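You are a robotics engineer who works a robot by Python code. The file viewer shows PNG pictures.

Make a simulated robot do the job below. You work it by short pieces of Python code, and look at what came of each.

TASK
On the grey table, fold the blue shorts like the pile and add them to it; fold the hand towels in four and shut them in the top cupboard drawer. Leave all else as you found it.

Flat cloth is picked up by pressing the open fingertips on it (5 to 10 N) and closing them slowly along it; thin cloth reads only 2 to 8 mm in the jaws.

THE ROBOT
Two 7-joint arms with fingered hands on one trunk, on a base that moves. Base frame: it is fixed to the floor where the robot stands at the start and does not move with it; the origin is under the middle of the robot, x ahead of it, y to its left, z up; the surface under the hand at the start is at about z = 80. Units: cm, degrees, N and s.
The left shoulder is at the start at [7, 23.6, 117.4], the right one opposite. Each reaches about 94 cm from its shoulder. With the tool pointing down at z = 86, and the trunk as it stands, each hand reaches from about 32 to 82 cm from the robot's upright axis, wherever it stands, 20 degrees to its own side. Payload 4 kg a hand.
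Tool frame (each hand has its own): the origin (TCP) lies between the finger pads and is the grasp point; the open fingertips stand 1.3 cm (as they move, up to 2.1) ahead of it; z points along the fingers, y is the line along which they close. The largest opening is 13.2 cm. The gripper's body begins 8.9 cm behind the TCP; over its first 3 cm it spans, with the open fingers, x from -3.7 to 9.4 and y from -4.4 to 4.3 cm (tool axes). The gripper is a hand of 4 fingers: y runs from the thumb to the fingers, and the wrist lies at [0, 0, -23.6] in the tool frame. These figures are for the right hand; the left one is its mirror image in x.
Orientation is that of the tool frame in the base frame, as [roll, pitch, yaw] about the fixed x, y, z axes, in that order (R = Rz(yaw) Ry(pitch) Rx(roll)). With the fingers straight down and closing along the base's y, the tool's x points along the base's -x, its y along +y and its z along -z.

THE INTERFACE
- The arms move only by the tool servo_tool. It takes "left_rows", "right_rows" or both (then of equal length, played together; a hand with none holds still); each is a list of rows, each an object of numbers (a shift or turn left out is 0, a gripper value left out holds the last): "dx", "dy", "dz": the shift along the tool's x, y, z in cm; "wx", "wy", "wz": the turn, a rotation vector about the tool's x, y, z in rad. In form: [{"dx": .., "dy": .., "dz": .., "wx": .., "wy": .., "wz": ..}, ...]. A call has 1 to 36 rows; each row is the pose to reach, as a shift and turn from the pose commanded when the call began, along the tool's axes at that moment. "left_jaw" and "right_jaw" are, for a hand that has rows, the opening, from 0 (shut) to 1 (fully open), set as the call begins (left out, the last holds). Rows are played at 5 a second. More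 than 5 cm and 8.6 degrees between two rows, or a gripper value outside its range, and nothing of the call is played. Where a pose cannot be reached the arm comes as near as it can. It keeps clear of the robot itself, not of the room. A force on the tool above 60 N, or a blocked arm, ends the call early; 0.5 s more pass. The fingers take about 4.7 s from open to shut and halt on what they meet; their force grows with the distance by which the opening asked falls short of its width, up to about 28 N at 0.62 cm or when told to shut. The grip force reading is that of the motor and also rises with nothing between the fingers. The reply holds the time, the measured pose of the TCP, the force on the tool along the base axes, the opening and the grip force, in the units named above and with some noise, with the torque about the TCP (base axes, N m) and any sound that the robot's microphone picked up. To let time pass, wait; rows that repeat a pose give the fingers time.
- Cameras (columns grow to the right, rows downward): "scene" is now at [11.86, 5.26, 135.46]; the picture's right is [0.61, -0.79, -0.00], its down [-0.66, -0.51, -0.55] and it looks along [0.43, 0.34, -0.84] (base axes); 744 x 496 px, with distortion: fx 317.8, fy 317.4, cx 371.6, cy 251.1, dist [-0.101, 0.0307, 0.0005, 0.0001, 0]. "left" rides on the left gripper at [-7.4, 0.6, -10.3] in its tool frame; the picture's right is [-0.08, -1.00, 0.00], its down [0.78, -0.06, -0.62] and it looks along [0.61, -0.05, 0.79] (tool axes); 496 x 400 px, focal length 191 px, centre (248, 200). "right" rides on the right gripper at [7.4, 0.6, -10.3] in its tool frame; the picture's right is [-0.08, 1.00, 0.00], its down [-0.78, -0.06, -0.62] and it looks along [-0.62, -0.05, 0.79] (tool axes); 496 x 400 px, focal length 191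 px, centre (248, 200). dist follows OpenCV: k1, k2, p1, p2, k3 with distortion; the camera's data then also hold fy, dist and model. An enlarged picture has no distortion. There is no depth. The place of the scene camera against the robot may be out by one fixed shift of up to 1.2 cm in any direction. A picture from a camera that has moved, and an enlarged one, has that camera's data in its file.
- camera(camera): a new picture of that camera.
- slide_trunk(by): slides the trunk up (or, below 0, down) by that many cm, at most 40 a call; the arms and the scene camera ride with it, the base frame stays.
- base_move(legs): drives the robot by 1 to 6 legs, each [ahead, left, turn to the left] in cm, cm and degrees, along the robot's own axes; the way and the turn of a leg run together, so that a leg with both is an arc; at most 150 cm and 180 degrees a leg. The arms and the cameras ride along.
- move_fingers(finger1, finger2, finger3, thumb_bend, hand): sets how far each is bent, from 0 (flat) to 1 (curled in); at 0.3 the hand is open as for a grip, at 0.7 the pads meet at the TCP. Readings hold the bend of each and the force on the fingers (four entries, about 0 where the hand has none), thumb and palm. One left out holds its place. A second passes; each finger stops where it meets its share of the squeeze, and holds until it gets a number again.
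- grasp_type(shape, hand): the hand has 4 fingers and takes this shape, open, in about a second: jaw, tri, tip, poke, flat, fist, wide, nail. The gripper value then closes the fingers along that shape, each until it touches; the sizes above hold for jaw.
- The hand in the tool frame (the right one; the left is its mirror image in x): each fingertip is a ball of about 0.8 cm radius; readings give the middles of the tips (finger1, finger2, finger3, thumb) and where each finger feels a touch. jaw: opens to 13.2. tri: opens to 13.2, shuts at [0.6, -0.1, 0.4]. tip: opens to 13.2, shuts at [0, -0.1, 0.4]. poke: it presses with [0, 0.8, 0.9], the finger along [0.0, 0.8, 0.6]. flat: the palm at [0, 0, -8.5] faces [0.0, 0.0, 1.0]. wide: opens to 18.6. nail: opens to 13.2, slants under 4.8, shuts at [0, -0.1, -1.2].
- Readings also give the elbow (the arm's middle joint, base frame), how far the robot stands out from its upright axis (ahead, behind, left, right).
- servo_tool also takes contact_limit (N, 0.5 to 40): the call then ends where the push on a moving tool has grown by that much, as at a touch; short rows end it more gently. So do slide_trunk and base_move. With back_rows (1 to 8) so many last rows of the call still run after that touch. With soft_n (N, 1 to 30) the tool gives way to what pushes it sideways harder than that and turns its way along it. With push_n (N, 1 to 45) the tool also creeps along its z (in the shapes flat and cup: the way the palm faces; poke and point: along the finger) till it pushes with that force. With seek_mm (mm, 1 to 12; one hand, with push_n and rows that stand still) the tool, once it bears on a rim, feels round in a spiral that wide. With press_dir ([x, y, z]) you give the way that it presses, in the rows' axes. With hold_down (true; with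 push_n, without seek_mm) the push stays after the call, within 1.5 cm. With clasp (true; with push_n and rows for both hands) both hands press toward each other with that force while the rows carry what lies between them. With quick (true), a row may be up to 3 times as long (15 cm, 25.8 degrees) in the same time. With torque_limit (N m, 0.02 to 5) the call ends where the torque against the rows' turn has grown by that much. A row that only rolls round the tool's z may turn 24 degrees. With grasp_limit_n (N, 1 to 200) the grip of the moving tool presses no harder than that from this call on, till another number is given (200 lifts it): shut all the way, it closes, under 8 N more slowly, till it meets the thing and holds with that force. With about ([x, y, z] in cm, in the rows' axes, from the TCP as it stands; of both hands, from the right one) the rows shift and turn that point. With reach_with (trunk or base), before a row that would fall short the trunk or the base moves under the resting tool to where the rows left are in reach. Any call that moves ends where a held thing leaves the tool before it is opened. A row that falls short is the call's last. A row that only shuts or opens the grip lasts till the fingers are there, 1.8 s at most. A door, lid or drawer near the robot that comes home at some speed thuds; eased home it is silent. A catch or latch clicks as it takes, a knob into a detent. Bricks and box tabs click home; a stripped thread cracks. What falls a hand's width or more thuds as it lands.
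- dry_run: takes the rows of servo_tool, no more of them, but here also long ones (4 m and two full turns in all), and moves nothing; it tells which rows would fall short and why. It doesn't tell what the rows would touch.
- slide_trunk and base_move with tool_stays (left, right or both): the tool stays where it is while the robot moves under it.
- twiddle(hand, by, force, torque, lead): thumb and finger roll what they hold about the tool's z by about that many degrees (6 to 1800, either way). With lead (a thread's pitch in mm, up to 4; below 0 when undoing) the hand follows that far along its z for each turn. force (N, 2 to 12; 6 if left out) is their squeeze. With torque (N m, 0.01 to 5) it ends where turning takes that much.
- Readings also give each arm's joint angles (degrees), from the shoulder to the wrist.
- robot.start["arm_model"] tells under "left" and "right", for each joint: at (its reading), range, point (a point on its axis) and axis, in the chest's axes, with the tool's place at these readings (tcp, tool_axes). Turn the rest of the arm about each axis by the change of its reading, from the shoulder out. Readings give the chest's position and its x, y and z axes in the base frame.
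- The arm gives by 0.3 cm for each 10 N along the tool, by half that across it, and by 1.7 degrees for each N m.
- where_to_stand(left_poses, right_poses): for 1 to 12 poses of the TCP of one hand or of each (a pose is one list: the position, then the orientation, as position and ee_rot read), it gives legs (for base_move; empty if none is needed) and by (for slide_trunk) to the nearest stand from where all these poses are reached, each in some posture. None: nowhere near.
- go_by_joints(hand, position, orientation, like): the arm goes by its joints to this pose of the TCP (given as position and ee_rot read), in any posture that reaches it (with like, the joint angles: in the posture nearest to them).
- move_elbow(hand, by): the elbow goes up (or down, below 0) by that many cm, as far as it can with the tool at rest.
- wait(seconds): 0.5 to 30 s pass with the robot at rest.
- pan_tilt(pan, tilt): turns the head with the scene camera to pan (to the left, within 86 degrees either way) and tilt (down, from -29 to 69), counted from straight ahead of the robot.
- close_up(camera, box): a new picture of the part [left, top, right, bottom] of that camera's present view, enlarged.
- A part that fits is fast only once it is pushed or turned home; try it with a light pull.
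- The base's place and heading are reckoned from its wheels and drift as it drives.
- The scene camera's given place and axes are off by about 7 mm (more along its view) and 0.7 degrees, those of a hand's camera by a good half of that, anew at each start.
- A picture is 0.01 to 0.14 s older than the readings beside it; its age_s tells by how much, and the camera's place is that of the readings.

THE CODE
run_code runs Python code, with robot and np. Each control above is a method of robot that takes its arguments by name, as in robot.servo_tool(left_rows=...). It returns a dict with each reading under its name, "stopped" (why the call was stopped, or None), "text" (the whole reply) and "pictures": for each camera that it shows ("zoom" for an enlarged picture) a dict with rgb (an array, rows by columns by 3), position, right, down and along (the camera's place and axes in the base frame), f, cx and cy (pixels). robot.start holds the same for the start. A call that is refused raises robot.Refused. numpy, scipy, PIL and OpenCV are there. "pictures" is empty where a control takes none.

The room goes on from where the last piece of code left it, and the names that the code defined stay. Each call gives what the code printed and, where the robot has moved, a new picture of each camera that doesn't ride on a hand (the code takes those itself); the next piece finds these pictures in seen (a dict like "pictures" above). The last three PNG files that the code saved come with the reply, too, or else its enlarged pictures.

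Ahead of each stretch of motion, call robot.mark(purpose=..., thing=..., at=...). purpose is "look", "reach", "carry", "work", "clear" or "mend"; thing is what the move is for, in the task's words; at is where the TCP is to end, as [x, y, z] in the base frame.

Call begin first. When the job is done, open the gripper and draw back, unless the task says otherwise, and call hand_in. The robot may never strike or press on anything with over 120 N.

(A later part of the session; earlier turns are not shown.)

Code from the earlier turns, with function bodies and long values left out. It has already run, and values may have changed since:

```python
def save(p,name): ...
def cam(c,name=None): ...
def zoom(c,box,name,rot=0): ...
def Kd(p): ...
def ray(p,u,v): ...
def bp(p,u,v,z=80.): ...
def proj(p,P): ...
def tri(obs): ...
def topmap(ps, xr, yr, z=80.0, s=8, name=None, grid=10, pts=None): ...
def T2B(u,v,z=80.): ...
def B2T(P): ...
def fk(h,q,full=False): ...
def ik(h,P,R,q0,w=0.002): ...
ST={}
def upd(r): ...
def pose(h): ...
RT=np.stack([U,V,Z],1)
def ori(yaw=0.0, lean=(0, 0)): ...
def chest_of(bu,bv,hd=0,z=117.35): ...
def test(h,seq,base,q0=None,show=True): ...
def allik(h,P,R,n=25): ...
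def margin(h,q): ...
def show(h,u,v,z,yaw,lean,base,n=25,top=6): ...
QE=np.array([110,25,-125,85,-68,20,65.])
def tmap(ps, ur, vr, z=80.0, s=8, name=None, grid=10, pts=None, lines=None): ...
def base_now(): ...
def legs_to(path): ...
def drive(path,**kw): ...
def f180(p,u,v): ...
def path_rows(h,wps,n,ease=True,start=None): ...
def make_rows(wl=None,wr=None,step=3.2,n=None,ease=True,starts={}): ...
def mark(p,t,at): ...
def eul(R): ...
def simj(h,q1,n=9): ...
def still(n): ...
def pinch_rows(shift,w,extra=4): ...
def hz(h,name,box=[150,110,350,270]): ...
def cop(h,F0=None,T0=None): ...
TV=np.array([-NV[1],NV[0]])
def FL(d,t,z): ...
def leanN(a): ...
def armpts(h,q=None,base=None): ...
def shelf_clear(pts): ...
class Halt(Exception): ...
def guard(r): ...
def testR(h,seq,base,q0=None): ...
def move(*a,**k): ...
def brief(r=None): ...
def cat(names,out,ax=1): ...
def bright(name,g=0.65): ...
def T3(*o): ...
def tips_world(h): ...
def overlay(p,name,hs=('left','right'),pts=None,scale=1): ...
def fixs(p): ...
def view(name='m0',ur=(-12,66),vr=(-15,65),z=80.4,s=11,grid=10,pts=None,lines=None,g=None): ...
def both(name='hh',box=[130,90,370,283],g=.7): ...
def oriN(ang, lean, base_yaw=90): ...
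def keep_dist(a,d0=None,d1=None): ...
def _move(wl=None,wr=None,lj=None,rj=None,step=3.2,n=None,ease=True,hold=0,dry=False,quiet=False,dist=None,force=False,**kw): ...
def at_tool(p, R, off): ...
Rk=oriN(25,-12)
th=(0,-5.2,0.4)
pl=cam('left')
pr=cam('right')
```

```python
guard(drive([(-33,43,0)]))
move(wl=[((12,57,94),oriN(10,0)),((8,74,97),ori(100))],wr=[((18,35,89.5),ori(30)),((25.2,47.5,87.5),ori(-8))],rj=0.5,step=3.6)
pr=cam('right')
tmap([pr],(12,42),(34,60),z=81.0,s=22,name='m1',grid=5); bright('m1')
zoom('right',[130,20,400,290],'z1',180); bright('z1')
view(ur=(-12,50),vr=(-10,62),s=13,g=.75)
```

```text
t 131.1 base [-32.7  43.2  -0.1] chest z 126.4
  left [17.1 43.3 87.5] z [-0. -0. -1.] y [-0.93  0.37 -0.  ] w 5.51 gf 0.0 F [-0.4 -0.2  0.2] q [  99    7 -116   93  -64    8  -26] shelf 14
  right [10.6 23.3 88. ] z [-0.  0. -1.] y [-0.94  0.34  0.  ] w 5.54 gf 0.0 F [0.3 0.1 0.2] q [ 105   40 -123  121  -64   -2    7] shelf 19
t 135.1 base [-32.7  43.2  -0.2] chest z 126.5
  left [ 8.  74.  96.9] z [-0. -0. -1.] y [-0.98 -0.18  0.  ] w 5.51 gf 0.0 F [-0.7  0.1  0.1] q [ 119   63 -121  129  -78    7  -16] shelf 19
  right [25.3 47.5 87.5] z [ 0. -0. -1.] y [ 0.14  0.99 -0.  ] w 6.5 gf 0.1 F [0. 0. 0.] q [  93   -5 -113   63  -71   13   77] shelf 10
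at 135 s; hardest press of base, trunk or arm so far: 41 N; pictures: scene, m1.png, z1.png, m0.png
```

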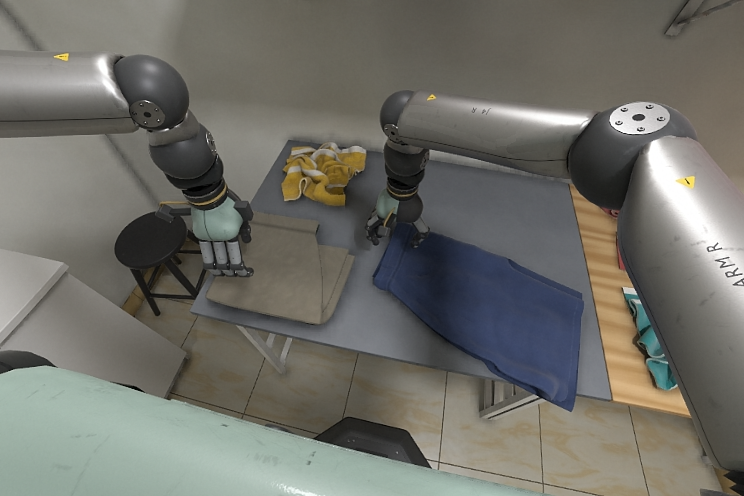

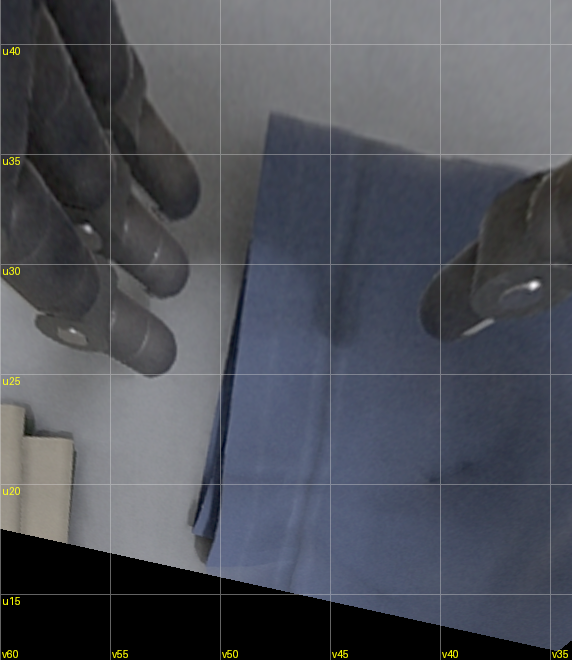

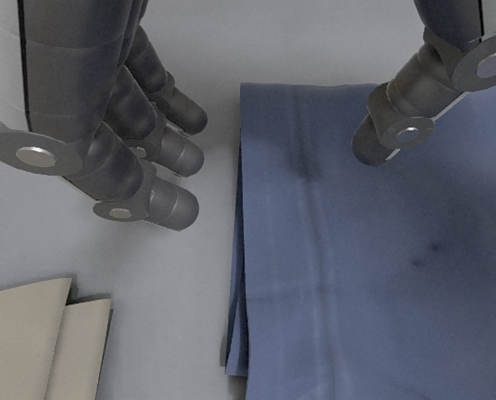

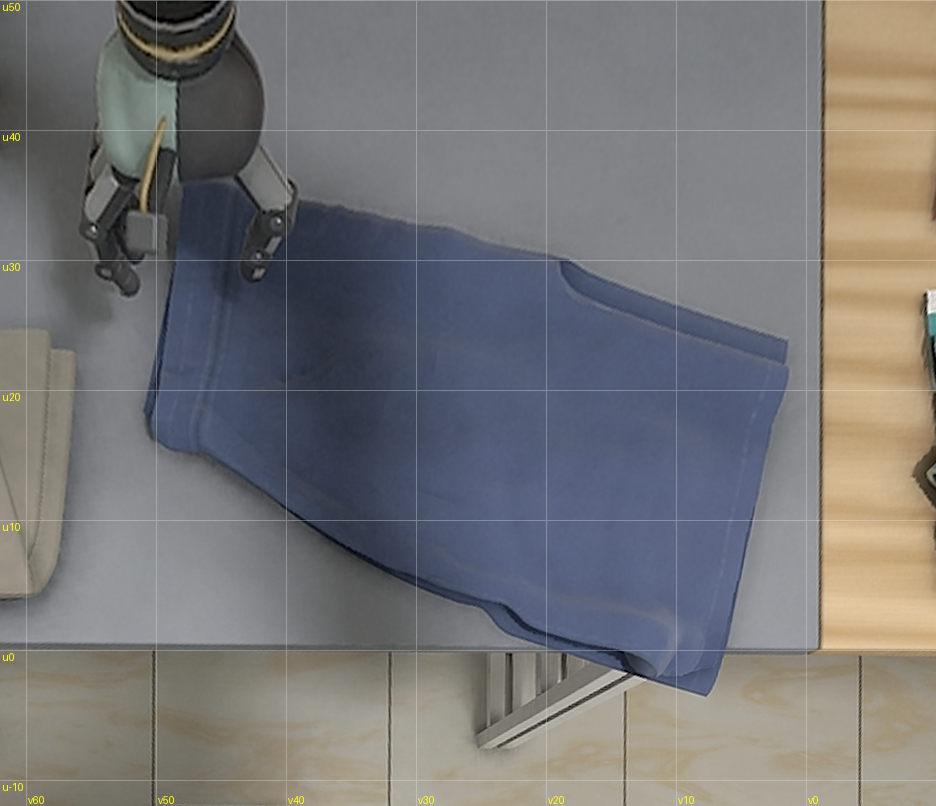

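```python
ZERO={}
def zero(h): ZERO[h]=(np.array(ST[h+'_force'],float),np.array(ST[h+'_ft_torque'],float))
def copz(h): return cop(h,*ZERO[h])
def touch(hs,f=6,n=7):
    for h in hs: zero(h)
    r=guard(upd(robot.servo_tool(**{h+'_rows':still(n) for h in hs},push_n=f))); brief(r)
    for h in hs: print(h,'cop',copz(h),ST[h+'_fingertips'])
move(wr=[((24.6,47.7,82.2),ori(-11))],rj=0.4,n=6)
touch(['right'],6,8)
zoom('right',[130,90,370,283],'z1',180); bright('z1')
```

```text
t 136.7 base [-32.7  43.2  -0.2] chest z 126.5
  left [ 8.1 74.  97. ] z [-0. -0. -1.] y [-0.98 -0.18  0.  ] w 5.51 gf 0.1 F [-0.6 -0.2  0.1] q [ 119   63 -121  129  -78    7  -16] shelf 19
  right [24.5 47.7 82.1] z [-0. -0. -1.] y [ 0.19  0.98 -0.  ] w 5.25 gf 0.0 F [0. 0. 0.] q [  88   -6 -114   59  -68   10   78] shelf 14
t 138.4 base [-32.7  43.2  -0.2] chest z 126.4
  left [ 8. 74. 97.] z [-0. -0. -1.] y [-0.98 -0.18  0.  ] w 5.51 gf 0.1 F [-0.6 -0.1  0.1] q [ 119   63 -121  129  -78    7  -16] shelf 19
  right [24.6 47.7 81.5] z [-0.   -0.01 -1.  ] y [ 0.19  0.98 -0.01] w 5.21 gf 0.0 F [0.3 0.3 6.2] q [  87   -7 -115   58  -68   10   78] shelf 15
right cop (array([-0.2,  0.3, -6.2]), array([21., -1., -1.]), np.float64(-0.2), np.float64(-3.4)) [[2.35, 3.41, 0.55], [-0.04, 3.35, 0.51], [-2.35, 3.49, 0.48], [0.01, -3.57, 0.46]]
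at 138 s; hardest press of base, trunk or arm so far: 41 N; pictures: scene, z1.png
```

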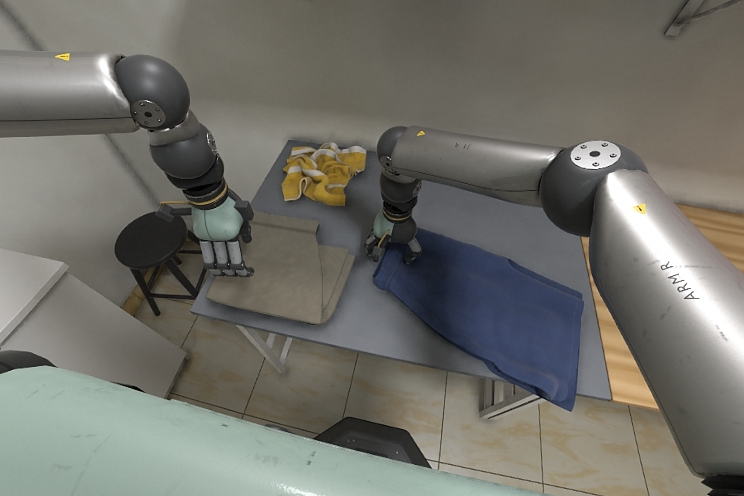

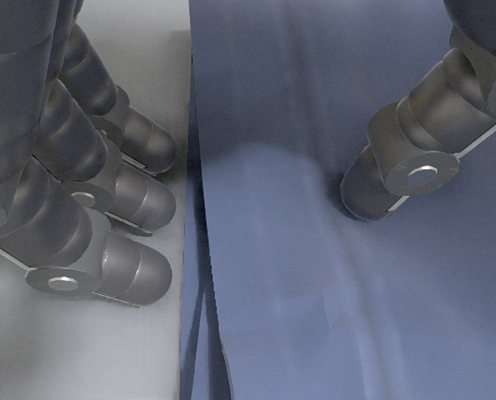

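```python
def roll(h,a,f=6,n=4):
    r=guard(upd(robot.servo_tool(**{h+'_rows':[dict(wx=a/2)]+[dict(wx=a)]*(n-1)},push_n=f))); P,R=pose(h)
    print(h,B2T(P).round(2),'y',(RT.T@R)[:,1].round(3),'cop',copz(h))
roll('right',0.022)
```

```text
right [24.57 47.77 81.47] y [ 0.191  0.981 -0.026] cop (array([ 0.4,  1.2, -4.4]), array([15., -1.,  1.]), np.float64(-0.3), np.float64(-3.6))
at 139 s; hardest press of base, trunk or arm so far: 41 N; pictures: scene
```

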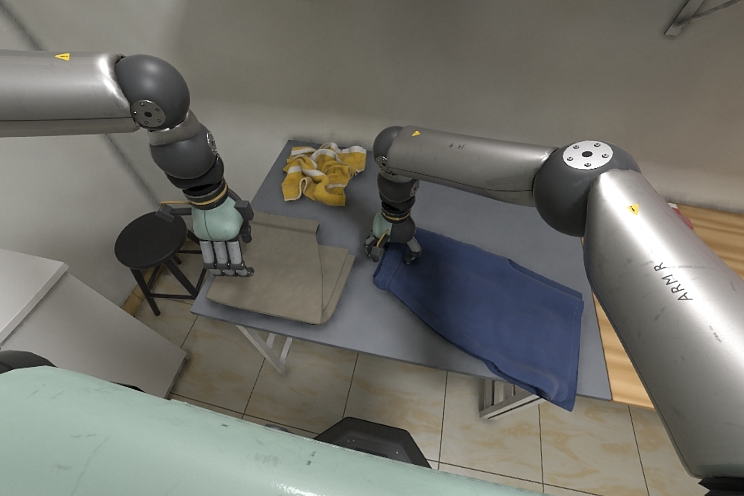

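```python
roll('right',0.028,n=5)
```

```text
right [24.58 47.84 81.47] y [ 0.192  0.98  -0.045] cop (array([ 0.6,  0.3, -7.1]), array([-17., -16.,  -1.]), np.float64(-2.4), np.float64(2.3))
at 141 s; hardest press of base, trunk or arm so far: 41 N; pictures: scene
```

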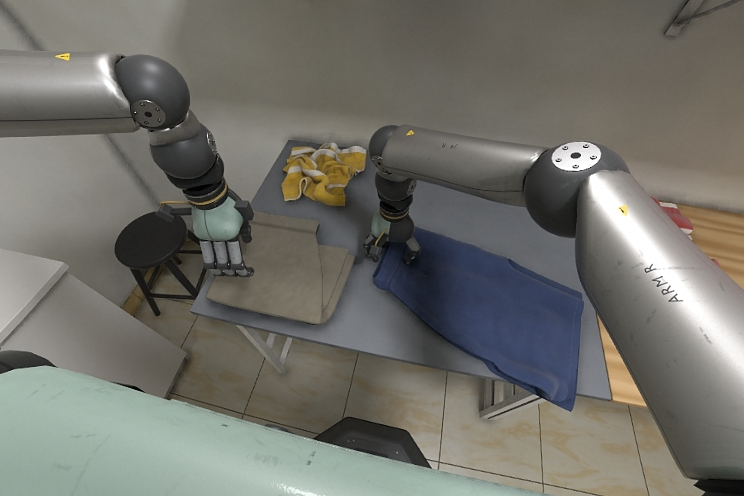

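```python
rows=pinch_rows(-2.2,5.2)
n=len(rows)
for i,q in enumerate(rows): q['wx']=0.035*min(1,(i+1)/8)
r=guard(upd(robot.servo_tool(right_rows=rows,right_jaw=0,push_n=6))); brief(r); print(ST['right_fingertips'])
zoom('right',[130,90,370,283],'z1',180); bright('z1')
mark('work','blue shorts',(15,0,84))
p=B2T(pose('right')[0])
move(wr=[((p[0],p[1],83),None),((p[0]-.6,p[1]-3,88),ori(-12))],n=8)
print(ST['right_fingertips'])
zoom('right',[90,20,410,283],'z2',180); bright('z2'); cat(['z1','z2'],'z3')
zoom('scene',[340,190,480,330],'z1'); bright('z1')
```

```text
t 144.1 base [-32.7  43.2  -0.1] chest z 126.4
  left [ 8. 74. 97.] z [-0. -0. -1.] y [-0.98 -0.18  0.  ] w 5.51 gf 0.0 F [-0.4 -0.4  0.5] q [ 119   63 -121  129  -78    7  -16] shelf 19
  right [24.2 45.7 81.5] z [-0.01 -0.08 -1.  ] y [ 0.19  0.98 -0.08] w 0.73 gf 27.7 F [0.4 2.6 4.2] q [  87   -8 -116   57  -71   10   78] shelf 15
[[2.29, 0.89, 0.68], [0.0, 1.83, 0.46], [-2.28, 1.15, 0.48], [0.0, -1.01, 0.36]]
t 147.1 base [-32.7  43.2  -0.2] chest z 126.5
  left [ 8.1 74.  97. ] z [-0. -0. -1.] y [-0.98 -0.18  0.  ] w 5.51 gf 0.0 F [-0.4 -0.2  0.5] q [ 119   63 -121  129  -78    7  -16] shelf 19
  right [23.5 42.6 87.8] z [-0.01 -0.01 -1.  ] y [ 0.2   0.98 -0.01] w 0.07 gf 27.5 F [-0.2 -0.1 -0.8] q [  95    4 -113   76  -70   11   83] shelf 10
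[[2.31, -0.59, -0.05], [-0.02, 1.96, 0.61], [-2.29, -0.19, 0.16], [-0.05, 0.18, -0.19]]
at 147 s; hardest press of base, trunk or arm so far: 41 N; pictures: scene, z3.png, z1.png
```

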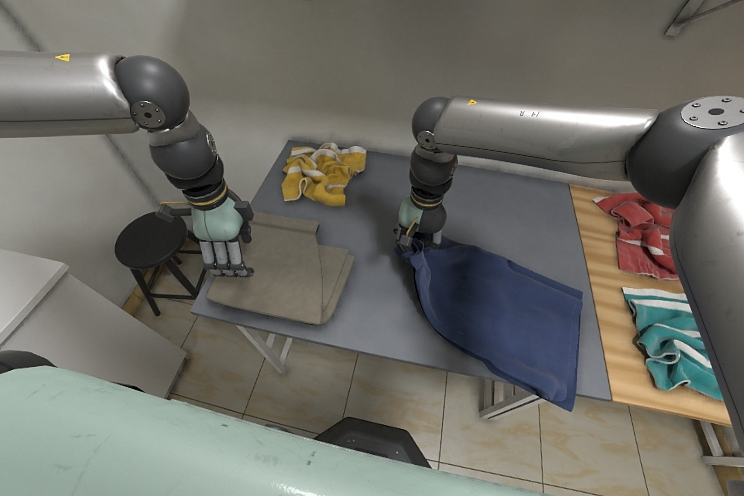

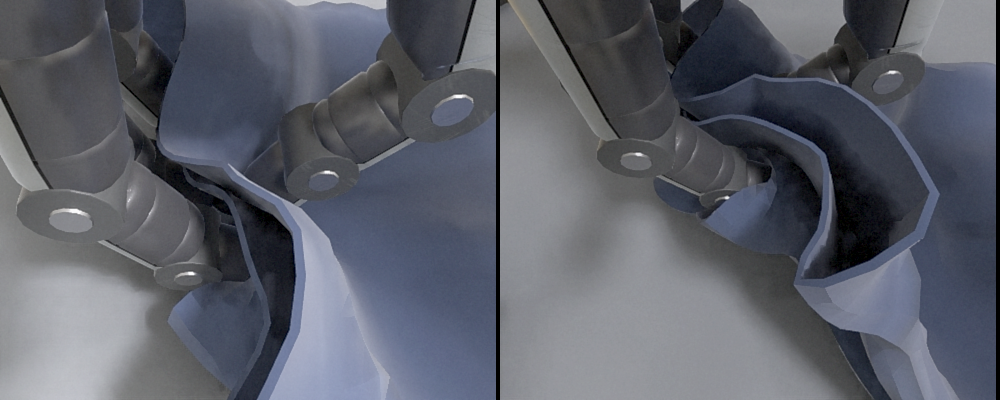

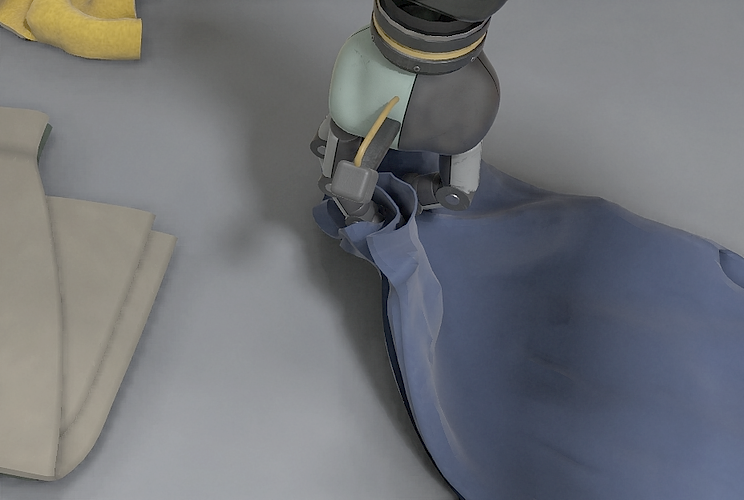

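```python
def oriT(lean): return ori(-12.5,tuple(lean*TV))
W=[(FL(-12.2,11,94),oriT(3)),(FL(-12.2,2,100.5),oriT(12)),(FL(-12.2,-7,94.5),oriT(25)),(FL(-12.2,-14,88),oriT(34))]
testR('right',W,base_now()+(126.5,))
move(wr=W,step=2.3)
zoom('right',[90,20,410,283],'z2',180); bright('z2')
view(ur=(-12,50),vr=(-15,57),s=13,g=.75)
```

```text
right [21.8 34.1 94. ] [ 102.   22. -110.   94.  -71.   10.   84.] err 0.0 0.0 elbow [  7.   9. 132.] shelf 8
  right [ 19.8  25.3 100.5] [ 108.   44. -107.  107.  -71.   14.   77.] err 0.0 0.0 elbow [  0.  -3. 134.] shelf 9
  right [17.9 16.5 94.5] [ 101.   66. -111.  109.  -58.   15.   58.] err 0.0 0.0 elbow [ -9. -11. 129.] shelf 14
  right [16.4  9.7 88. ] [  93.   74. -116.  100.  -46.   24.   41.] err 0.0 0.0 elbow [-14. -13. 126.] shelf 21
t 152.2 base [-32.7  43.2  -0.2] chest z 126.4
  left [ 8.  73.8 97. ] z [-0.  0. -1.] y [-0.98 -0.18  0.  ] w 5.51 gf 0.0 F [-0.5 -0.3  0.3] q [ 119   63 -121  129  -78    7  -16] shelf 19
  right [16.3  9.4 87.8] z [ 0.13  0.55 -0.83] y [0.18 0.81 0.56] w 0.0 gf 27.8 F [ 0.   0.5 -0.7] q [  92   76 -115  101  -46   23   40] shelf 22
at 153 s; hardest press of base, trunk or arm so far: 41 N; pictures: scene, z2.png, m0.png
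```

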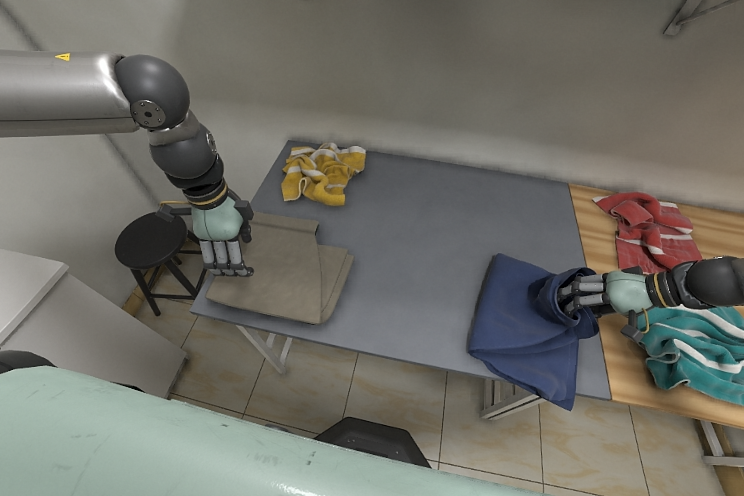

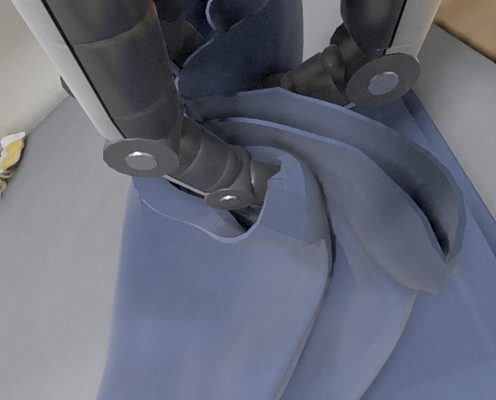

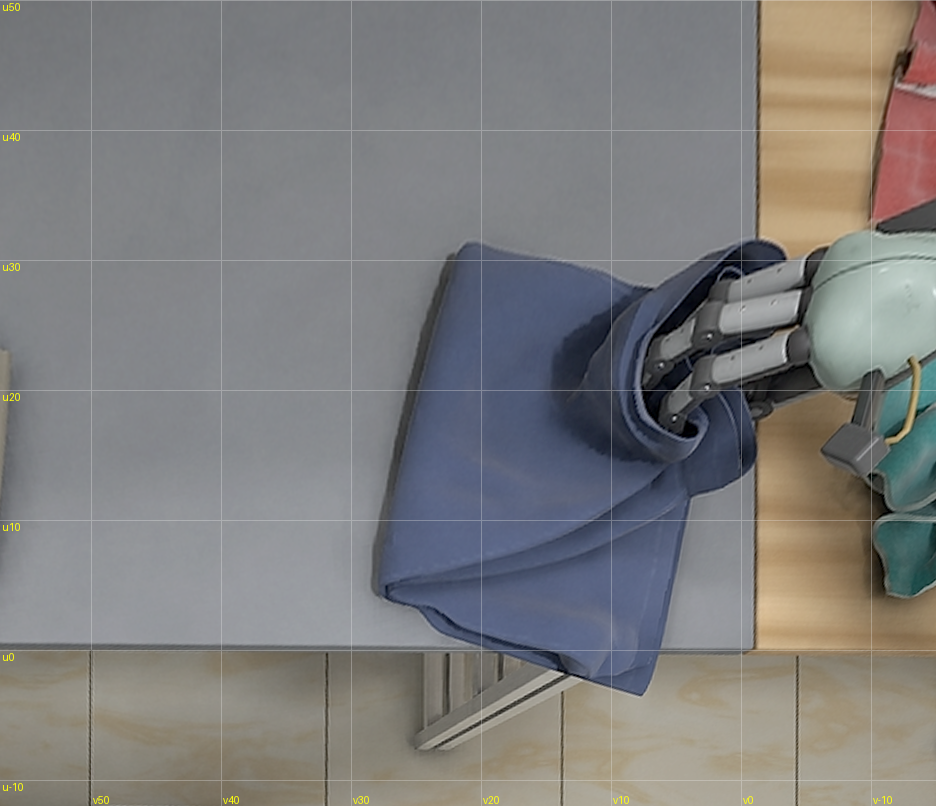

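```python
move(wr=[(FL(-12.2,-17.3,84.8),oriT(40))],n=4)
mark('clear','blue shorts',FL(-12.2,-29,92))
move(wr=[(FL(-12.2,-18.3,84.9),None),(FL(-12.2,-21,85.2),None),(FL(-12.2,-25,86.5),None),(FL(-12.2,-28,93),oriT(25))],rj=0.25,step=1.4)
zoom('right',[90,20,410,283],'z2',180); bright('z2')
view(ur=(-12,50),vr=(-15,57),s=13,g=.75)
```

```text
t 154.4 base [-32.7  43.2  -0.2] chest z 126.4
  left [ 8.1 73.8 97. ] z [-0.  0. -1.] y [-0.98 -0.18  0.  ] w 5.51 gf 0.1 F [-0.4 -0.4  0.4] q [ 119   63 -121  129  -78    7  -16] shelf 19
  right [15.7  6.7 84.8] z [ 0.13  0.63 -0.77] y [0.17 0.75 0.64] w 0.0 gf 28.1 F [-0.3  0.3 -0.4] q [  87   76 -117   92  -39   32   35] shelf 25
t 157.7 base [-32.7  43.2  -0.2] chest z 126.4
  left [ 8.  73.8 97. ] z [-0.  0. -1.] y [-0.98 -0.18  0.  ] w 5.51 gf 0.0 F [-0.3 -0.4  0.4] q [ 119   63 -121  129  -78    7  -16] shelf 19
  right [13.3 -4.  93. ] z [ 0.1   0.42 -0.9 ] y [0.2  0.88 0.43] w 3.3 gf 0.0 F [-0.3 -0.1 -0.1] q [ 102   83 -111   91  -70   25   23] shelf 19
at 158 s; hardest press of base, trunk or arm so far: 41 N; pictures: scene, z2.png, m0.png
```

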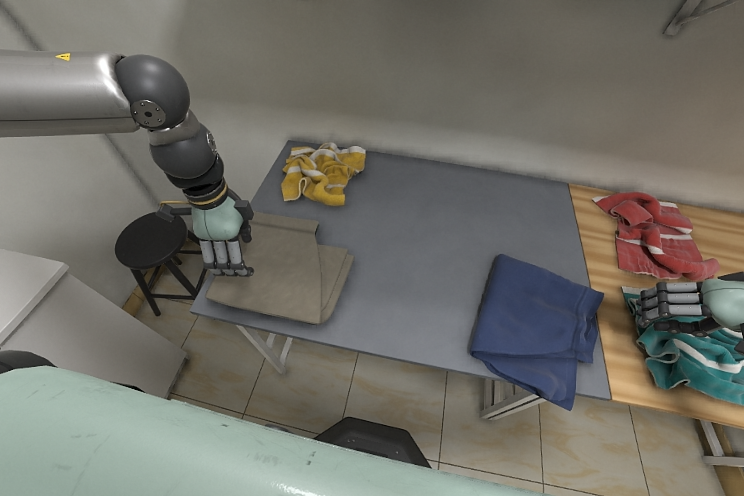

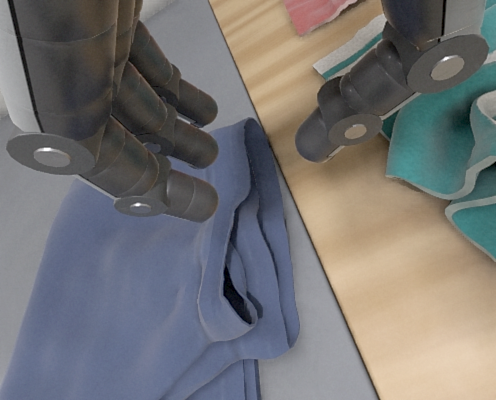

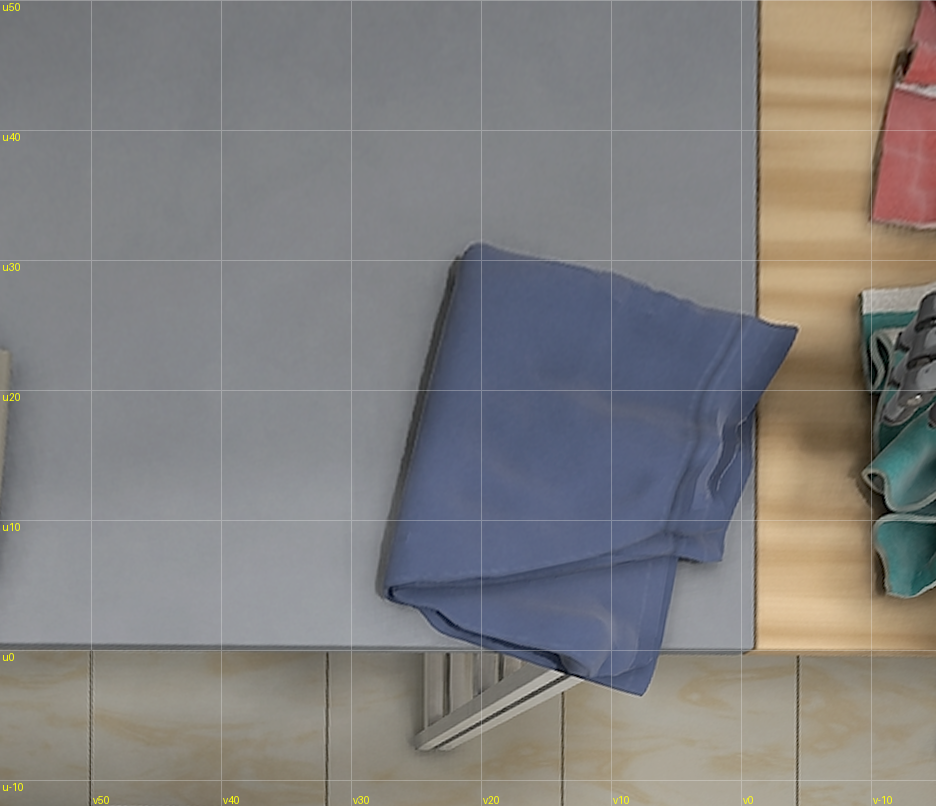

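```python
def pair(c,z,phi,sep,lean=0,roll=0):
    e=np.array([np.cos(np.radians(phi)),np.sin(np.radians(phi))]); bd=np.array([e[1],-e[0]])
    R=ori(phi,tuple((lean+roll)*bd))
    c=np.array(c,float)
    return (tuple(np.r_[c+e*sep/2,z]),R),(tuple(np.r_[c-e*sep/2,z]),R)
def arm_gap(ql,qr,base):
    A=armpts('left',ql,base);B=armpts('right',qr,base); best=99
    def pts(a): return np.concatenate([np.linspace(a[i],a[j],8) for i,j in((3,4),(4,6),(6,7))])
    a,b=pts(A),pts(B); return np.linalg.norm(a[:,None]-b[None],axis=2).min()
def test2(seq,base,ql=None,qr=None):
    print(base)
    for l,r_ in seq:
        ql=testR('left',[l],base,QE if ql is None else ql); qr=testR('right',[r_],base,QE if qr is None else qr); print('   gap %.0f'%arm_gap(ql,qr,base))
    return ql,qr
for base in [(-31,58,-30,126.5),(-33,50,-25,126.5)]:
    ql,qr=test2([pair((17,23.5),81.7,-12.5,17.5),pair((10,22),107.5,10,17.5)],base,np.array([100,0,-120,70,-60,20,-100]),QE)
test2([pair((29,73),106,90,17.5,30),pair((7.5,73),86.5,90,17.5,40)],(-45,73,0,126.5),ql,qr);
```

```text
(-31, 58, -30, 126.5)
  left [25.5 21.6 81.7] [  85.  -20. -144.   26.  -53.   41.  -99.] err 0.9 1.7 elbow [  7.  47. 121.] shelf 18
  right [ 8.5 25.4 81.7] [  97.   15. -126.   95.  -56.    4.   61.] err 0.0 0.0 elbow [-10.  11. 129.] shelf 25
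   gap 9
  left [ 18.6  23.5 107.5] [ 116.  -10. -119.   57.  -76.   40.  -75.] err 0.0 0.0 elbow [  9.  52. 140.] shelf 9
  right [  1.4  20.5 107.5] [ 129.   33. -117.  116.  -72.   27.   39.] err 0.0 0.0 elbow [-24.   7. 145.] shelf 25
   gap 14
(-33, 50, -25, 126.5)
  left [25.5 21.6 81.7] [  88.  -15. -141.   37.  -53.   37. -102.] err 0.0 0.0 elbow [  8.  44. 123.] shelf 17
  right [ 8.5 25.4 81.7] [  95.   11. -123.   96.  -58.    2.   72.] err 0.0 0.0 elbow [ -7.   7. 128.] shelf 24
   gap 10
  left [ 18.6  23.5 107.5] [ 119.   -2. -117.   71.  -73.   36.  -74.] err 0.0 0.0 elbow [ 10.  52. 142.] shelf 9
  right [  1.4  20.5 107.5] [ 126.   30. -111.  121.  -73.   26.   54.] err 0.0 0.0 elbow [-19.   1. 144.] shelf 25
   gap 15
(-45, 73, 0, 126.5)
  left [ 29.   81.8 106. ] [ 111.   15. -115.   75.  -62.   -1.  -28.] err 0.0 0.0 elbow [ -5. 102. 138.] shelf 10
  right [ 29.   64.2 106. ] [ 123.    6. -137.   79.  -44.   11.  -14.] err 0.0 0.0 elbow [ -7.  47. 143.] shelf 10
   gap 17
  left [ 7.5 81.8 86.5] [  95.   17. -126.  118.  -64.  -51.   10.] err 0.0 0.0 elbow [ -4. 104. 128.] shelf 30
  right [ 7.5 64.2 86.5] [ 108.    2. -142.  119.  -50.  -43.   22.] err 0.0 0.0 elbow [ -4.  50. 135.] shelf 29
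   gap 15
at 158 s; hardest press of base, trunk or arm so far: 41 N; pictures: none, as the robot has not moved
```

```python
def quick(seq,base,ql,qr):
    c,Rc=chest_of(*base); out=[]
    for l,r_ in seq:
        ql,e1,a1=ik('left',Rc.T@(T2B(*l[0])-c),Rc.T@l[1],ql); qr,e2,a2=ik('right',Rc.T@(T2B(*r_[0])-c),Rc.T@r_[1],qr)
        out.append((round(max(e1,e2),1),round(arm_gap(ql,qr,base)),round(min(shelf_clear(armpts('left',ql,base)),shelf_clear(armpts('right',qr,base))))))
    return out
for hd in(-35,-45,-55):
    for bu,bv in[(-26,48),(-22,54),(-26,58),(-18,62)]:
        print(hd,bu,bv,quick([pair((17,23.5),81.7,-12.5,18),pair((10,22),107.5,0,18)],(bu,bv,hd,126.5),np.array([100,10,-120,70,-60,20,-100]),QE))
```

```text
-35 -26 48 [(np.float64(0.0), 16, 3), (np.float64(0.0), 17, 2)]
-35 -22 54 [(np.float64(0.0), 15, 3), (np.float64(0.0), 17, 1)]
-35 -26 58 [(np.float64(0.0), 13, 11), (np.float64(0.0), 16, 8)]
-35 -18 62 [(np.float64(0.0), 14, 7), (np.float64(0.0), 16, 4)]
-45 -26 48 [(np.float64(0.0), 18, -1), (np.float64(0.0), 18, -1)]
-45 -22 54 [(np.float64(0.0), 17, 0), (np.float64(0.0), 18, -3)]
-45 -26 58 [(np.float64(0.0), 16, 5), (np.float64(0.0), 17, 3)]
-45 -18 62 [(np.float64(0.0), 16, 2), (np.float64(0.0), 17, -1)]
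-55 -26 48 [(np.float64(0.0), 18, -3), (np.float64(0.0), 18, -4)]
-55 -22 54 [(np.float64(0.0), 18, -2), (np.float64(0.0), 18, -5)]
-55 -26 58 [(np.float64(0.0), 18, 1), (np.float64(0.0), 17, -1)]
-55 -18 62 [(np.float64(0.0), 17, -1), (np.float64(0.0), 17, -5)]
at 158 s; hardest press of base, trunk or arm so far: 41 N; pictures: none, as the robot has not moved
```

```python
for b in [(-30,51,-35),(-32,52,-38),(-33,50,-38)]:
    print(b,quick([pair((17,23.5),81.7,-12.5,18),pair((10,22),107.5,0,18)],b+(126.5,),np.array([100,10,-120,70,-60,20,-100]),QE))
b=(-32,51,-37)
for h in('left','right'): print(h,[p.round(0) for p in armpts(h,None,b+(126.5,))[3:]],shelf_clear(armpts(h,None,b+(126.5,))))
```

```text
(-30, 51, -35) [(np.float64(0.0), 15, 8), (np.float64(0.0), 17, 7)]
(-32, 52, -38) [(np.float64(0.0), 14, 10), (np.float64(0.0), 17, 9)]
(-33, 50, -38) [(np.float64(0.0), 15, 9), (np.float64(0.0), 17, 9)]
left [array([ 19.,  79., 134.]), array([ 18.,  51., 129.]), array([ 19.,  51., 121.]), array([ 19.,  51., 116.]), array([19., 51., 97.])] 5.5615587089803995
right [array([-55.,  -4., 127.]), array([-33., -20., 122.]), array([-31., -21., 115.]), array([-30., -19., 110.]), array([-24., -14.,  93.])] 58.98145959064284
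at 158 s; hardest press of base, trunk or arm so far: 41 N; pictures: none, as the robot has not moved
```

```python
mark('reach','blue shorts',(8.3,25.5,81.9))
guard(drive([(-32,51,-37)],tool_stays='right'))
upd(robot.pan_tilt(pan=8,tilt=55))
L,R_=pair((16.9,23.6),88,-12.5,17.6)
move(wl=[((22,37,93),ori(20)),L],wr=[((10,12,91.5),oriT(10)),R_],lj=0.4,rj=0.4,step=3.4)
pl=cam('left');pr=cam('right')
tmap([pl],(12,40),(10,36),z=81.5,s=20,name='a',grid=5);tmap([pr],(-4,24),(12,38),z=81.5,s=20,name='b',grid=5); cat(['a','b'],'m1'); bright('m1')
both('h2',box=[110,10,390,280])
```

```text
t 163.7 base [-31.9  51.6 -37.8] chest z 126.1
  left [19.2 50.8 96.9] z [-0.  0. -1.] y [-0.89  0.46  0.  ] w 5.51 gf 0.1 F [-0.4 -0.1  0.5] q [ 119   63 -121  129  -79    7  -16] shelf 5
  right [12.7 -4.5 93. ] z [ 0.1   0.41 -0.91] y [0.21 0.88 0.42] w 3.3 gf 0.1 F [-0.3  0.1 -0.2] q [  94    6 -142   29  -55   70   15] shelf 20
t 169.0 base [-31.9  51.6 -37.8] chest z 126.2
  left [25.5 21.7 88. ] z [ 0. -0. -1.] y [ 0.22  0.98 -0.  ] w 5.21 gf 0.1 F [-0.7 -0.3  0.1] q [ 101   11 -126   69  -61   21  -94] shelf 7
  right [ 8.  25.5 88. ] z [-0.  0. -1.] y [0.22 0.98 0.  ] w 5.21 gf 0.0 F [ 0.  -0.2  0.1] q [  96    2 -110   92  -70    5   64] shelf 22
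at 169 s; hardest press of base, trunk or arm so far: 41 N; pictures: scene, m1.png, h2.png
```

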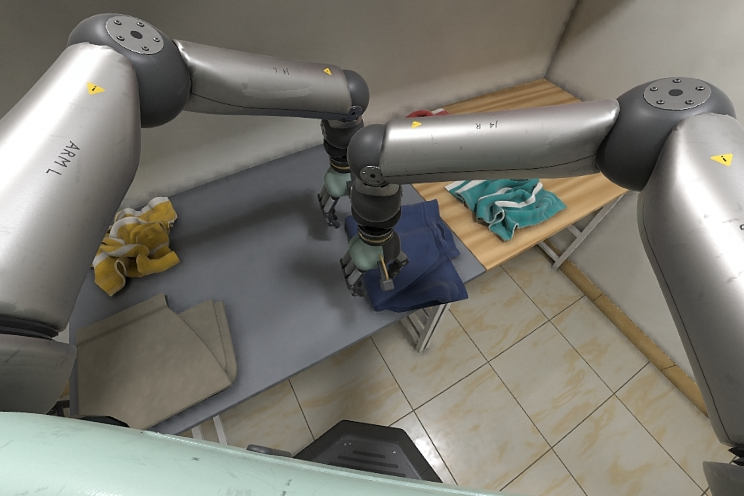

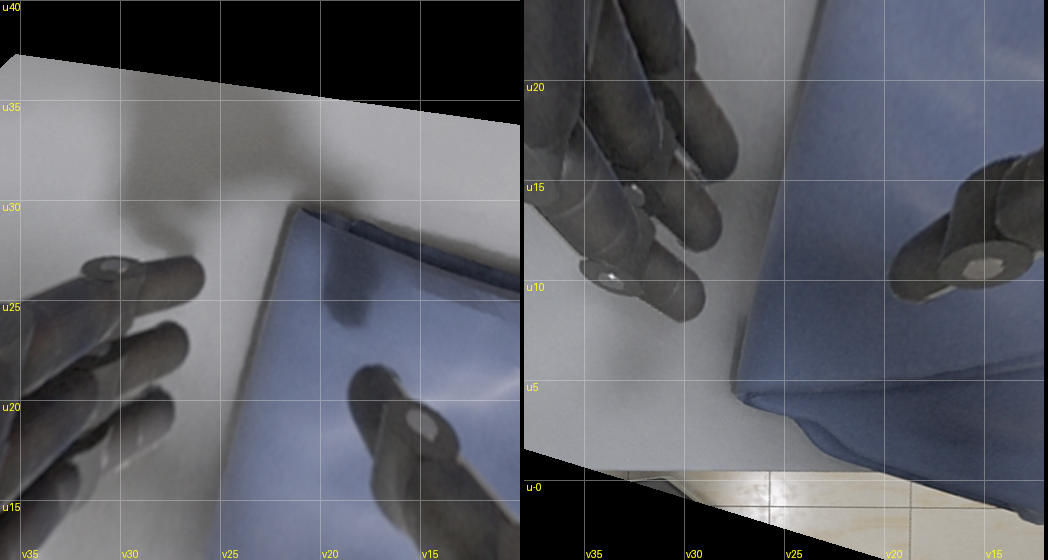

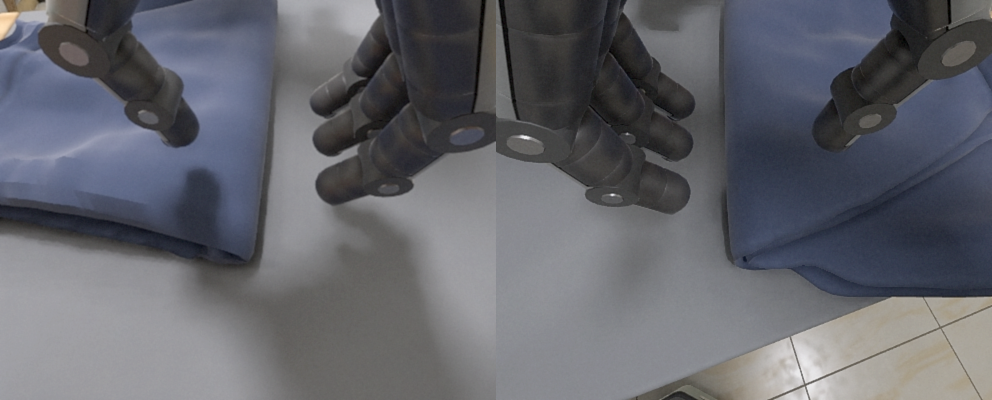

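```python
L,R_=pair((16.8,22.35),82.6,-13,16.8,4)
move(wl=[L],wr=[R_],n=6)
touch(['left','right'],6,8)
both('h1')
```

```text
t 170.6 base [-31.9  51.6 -37.8] chest z 126.2
  left [25.  20.5 82.6] z [-0.02 -0.06 -1.  ] y [ 0.22  0.97 -0.06] w 5.18 gf 0.1 F [-0.4  0.2  0.2] q [  94   11 -126   66  -54   18  -95] shelf 8
  right [ 8.6 24.2 82.6] z [-0.01 -0.07 -1.  ] y [ 0.22  0.97 -0.07] w 5.21 gf 0.1 F [ 0.   0.1 -0.1] q [  91   -1 -115   85  -69    1   62] shelf 24
t 172.8 base [-31.9  51.6 -37.8] chest z 126.2
  left [25.  20.4 81.8] z [-0.02 -0.07 -1.  ] y [ 0.22  0.97 -0.07] w 5.25 gf 0.2 F [-0.2  1.4  4.5] q [  93   11 -127   65  -54   18  -96] shelf 8
  right [ 8.7 24.2 81.6] z [-0.01 -0.08 -1.  ] y [ 0.22  0.97 -0.08] w 5.18 gf 0.2 F [0.2 0.9 5.9] q [  90   -2 -116   84  -68    1   61] shelf 24
   | right_touch: [-, -, [-2.66, 3.39, 1.47], -]
left cop (array([ 0.2,  0.9, -4.4]), array([18., -1.,  0.]), np.float64(-0.2), np.float64(-4.5)) [[-2.38, 3.42, 0.48], [-0.03, 3.39, 0.47], [2.28, 3.37, 0.44], [-0.02, -3.55, 0.37]]
right cop (array([ 0. ,  0.4, -6. ]), array([22., -2.,  0.]), np.float64(-0.3), np.float64(-3.7)) [[2.3, 3.43, 0.52], [0.0, 3.35, 0.51], [-2.33, 3.41, 0.69], [0.07, -3.63, 0.37]]
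at 173 s; hardest press of base, trunk or arm so far: 41 N; pictures: scene, h1.png
```

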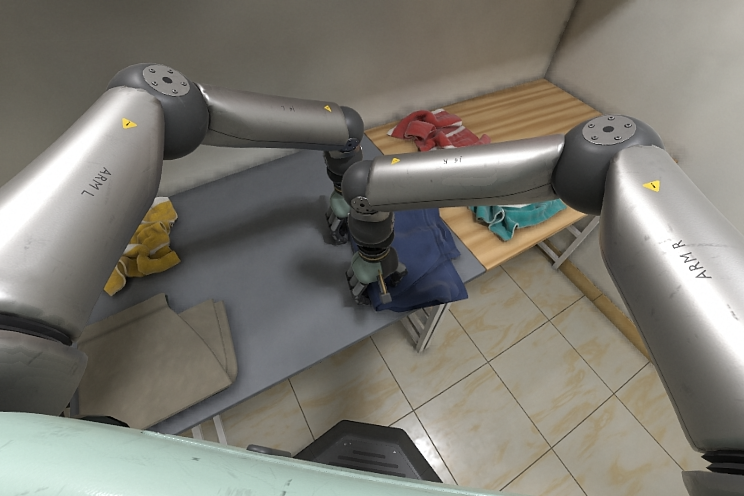

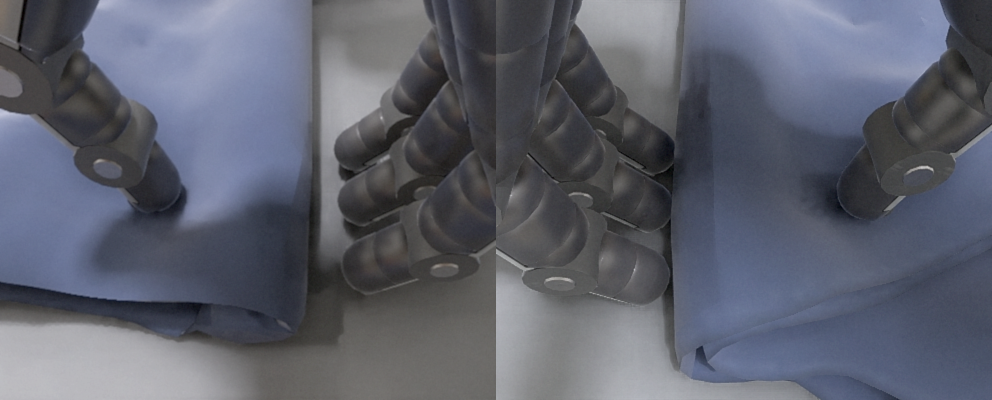

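```python
def edge_rows(w,rollend,shift=None,extra=4):
    rows=pinch_rows(-0.42*w if shift is None else shift,w,extra)
    for i,q in enumerate(rows): q['wx']=rollend*min(1,(i+1)/7)
    return rows
r=guard(upd(robot.servo_tool(left_rows=edge_rows(5.2,0.06),right_rows=edge_rows(5.2,0.04),left_jaw=0.02,right_jaw=0.02,push_n=6))); brief(r)
print(ST['left_fingertips'],ST['right_fingertips'])
both('h1')
mark('carry','blue shorts',(7.5,64,86.5))
pl_=B2T(pose('left')[0]); pr_=B2T(pose('right')[0]); c0=(pl_+pr_)[:2]/2; sep=np.linalg.norm(pl_-pr_); print(c0,sep)
a=pair(c0,83.5,-13,sep,6); b=pair(c0+[-1.5,-2],90,-13,sep,2)
move(wl=[a[0],b[0]],wr=[a[1],b[1]],n=8)
print(ST['left_fingertips'],ST['right_fingertips'])
both('h2',box=[90,20,410,283])
```

```text
t 175.8 base [-31.9  51.6 -37.8] chest z 126.2
  left [24.4 18.4 82.2] z [-0.04 -0.13 -0.99] y [ 0.22  0.97 -0.13] w 1.39 gf 28.3 F [-2.1  3.3  6.9] q [  93   11 -125   65  -51   17  -95] shelf 8
  right [ 8.3 22.2 81.8] z [-0.02 -0.11 -0.99] y [ 0.22  0.97 -0.11] w 1.16 gf 28.4 F [1.5 1.9 5.8] q [  91   -1 -116   84  -69    0   60] shelf 24
[[-2.29, 0.81, 0.39], [0.0, 1.13, 0.45], [2.25, 0.81, 0.36], [-0.01, -1.15, -0.05]] [[2.33, 0.98, 0.36], [0.03, 1.48, 0.46], [-2.33, 1.23, 0.51], [0.0, -1.13, 0.23]]
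[16.34182312 20.31273596] 16.539096105894057
t 180.1 base [-31.9  51.6 -37.8] chest z 126.1
  left [22.9 16.3 89.8] z [-0.   -0.04 -1.  ] y [ 0.23  0.97 -0.03] w 1.25 gf 28.3 F [-2.3  0.6  0.2] q [ 101    4 -124   63  -62   24  -93] shelf 9
  right [ 6.8 20.  89.8] z [-0.02 -0.03 -1.  ] y [ 0.22  0.97 -0.04] w 1.09 gf 28.4 F [ 2.1 -0.8 -1.5] q [ 101    8 -114   95  -69    8   62] shelf 22
[[-2.25, 0.69, 0.29], [0.0, 1.13, 0.45], [2.25, 0.81, 0.36], [-0.02, -1.09, 0.04]] [[2.33, 0.98, 0.36], [0.0, 1.42, 0.46], [-2.3, 1.03, 0.48], [0.0, -1.13, 0.23]]
at 180 s; hardest press of base, trunk or arm so far: 41 N; pictures: scene, h1.png, h2.png
```

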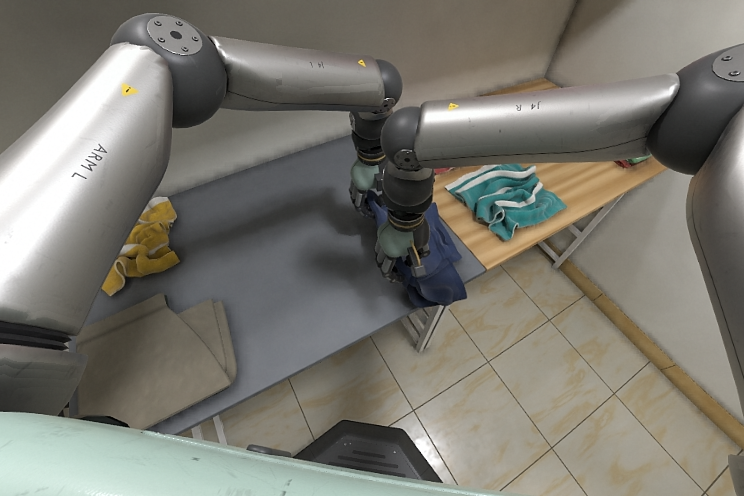

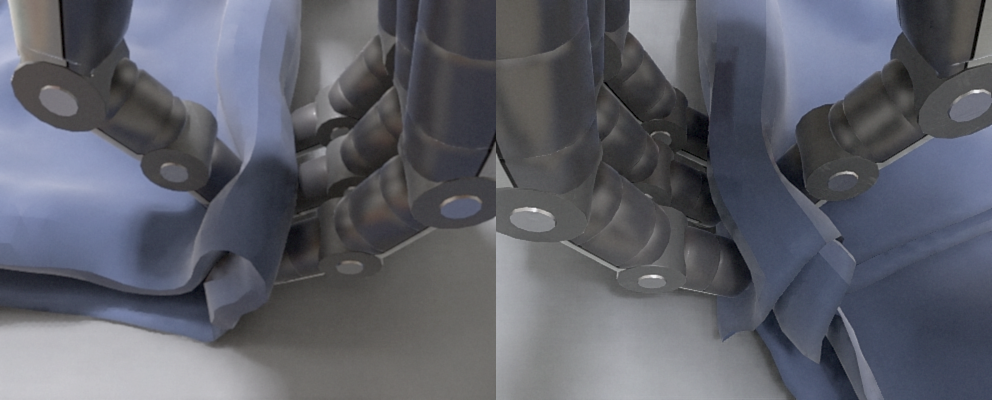

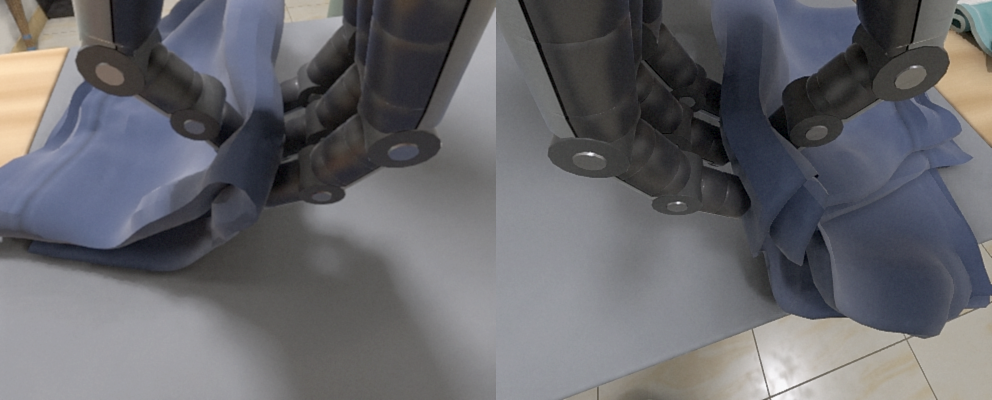

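```python
view('m1',ur=(-5,45),vr=(45,100),z=83.3,s=14,grid=5,g=.8)
a=pair((12.5,17.5),99,-10,sep,0); b=pair((10,20),107.5,0,sep,0)
move(wl=[a[0],b[0]],wr=[a[1],b[1]],step=2.6,dist=sep-0.2)
cam('scene','a1')
guard(drive([(-43,71,0)]))
both('h2',box=[60,20,440,330])
```

```text
t 182.9 base [-31.9  51.6 -37.8] chest z 126.1
  left [ 18.2  19.9 107.5] z [ 0.    0.01 -1.  ] y [-0.    1.    0.01] w 1.25 gf 28.0 F [-1.8 -0.2 -0.8] q [ 122    9 -120   80  -72   35  -74] shelf 10
  right [  1.7  20.1 107.5] z [ 0.  0. -1.] y [0.01 1.   0.  ] w 1.09 gf 28.2 F [ 1.3  0.1 -1.6] q [ 125   18 -109  111  -70   28   56] shelf 26
t 187.0 base [-43.   70.2   0.2] chest z 126.1
  left [ 15.6  76.4 107.6] z [-0.  0. -1.] y [-0.62  0.78  0.01] w 1.22 gf 28.0 F [-1.8 -1.7 -0.7] q [ 122    9 -120   80  -72   35  -73] shelf 12
  right [  2.5  66.3 107.5] z [ 0.  0. -1.] y [-0.61  0.79  0.  ] w 1.06 gf 28.1 F [ 1.4  1.2 -1.5] q [ 125   17 -109  111  -70   28   56] shelf 25
at 189 s; hardest press of base, trunk or arm so far: 41 N; pictures: scene, m1.png, a1.png, h2.png
```

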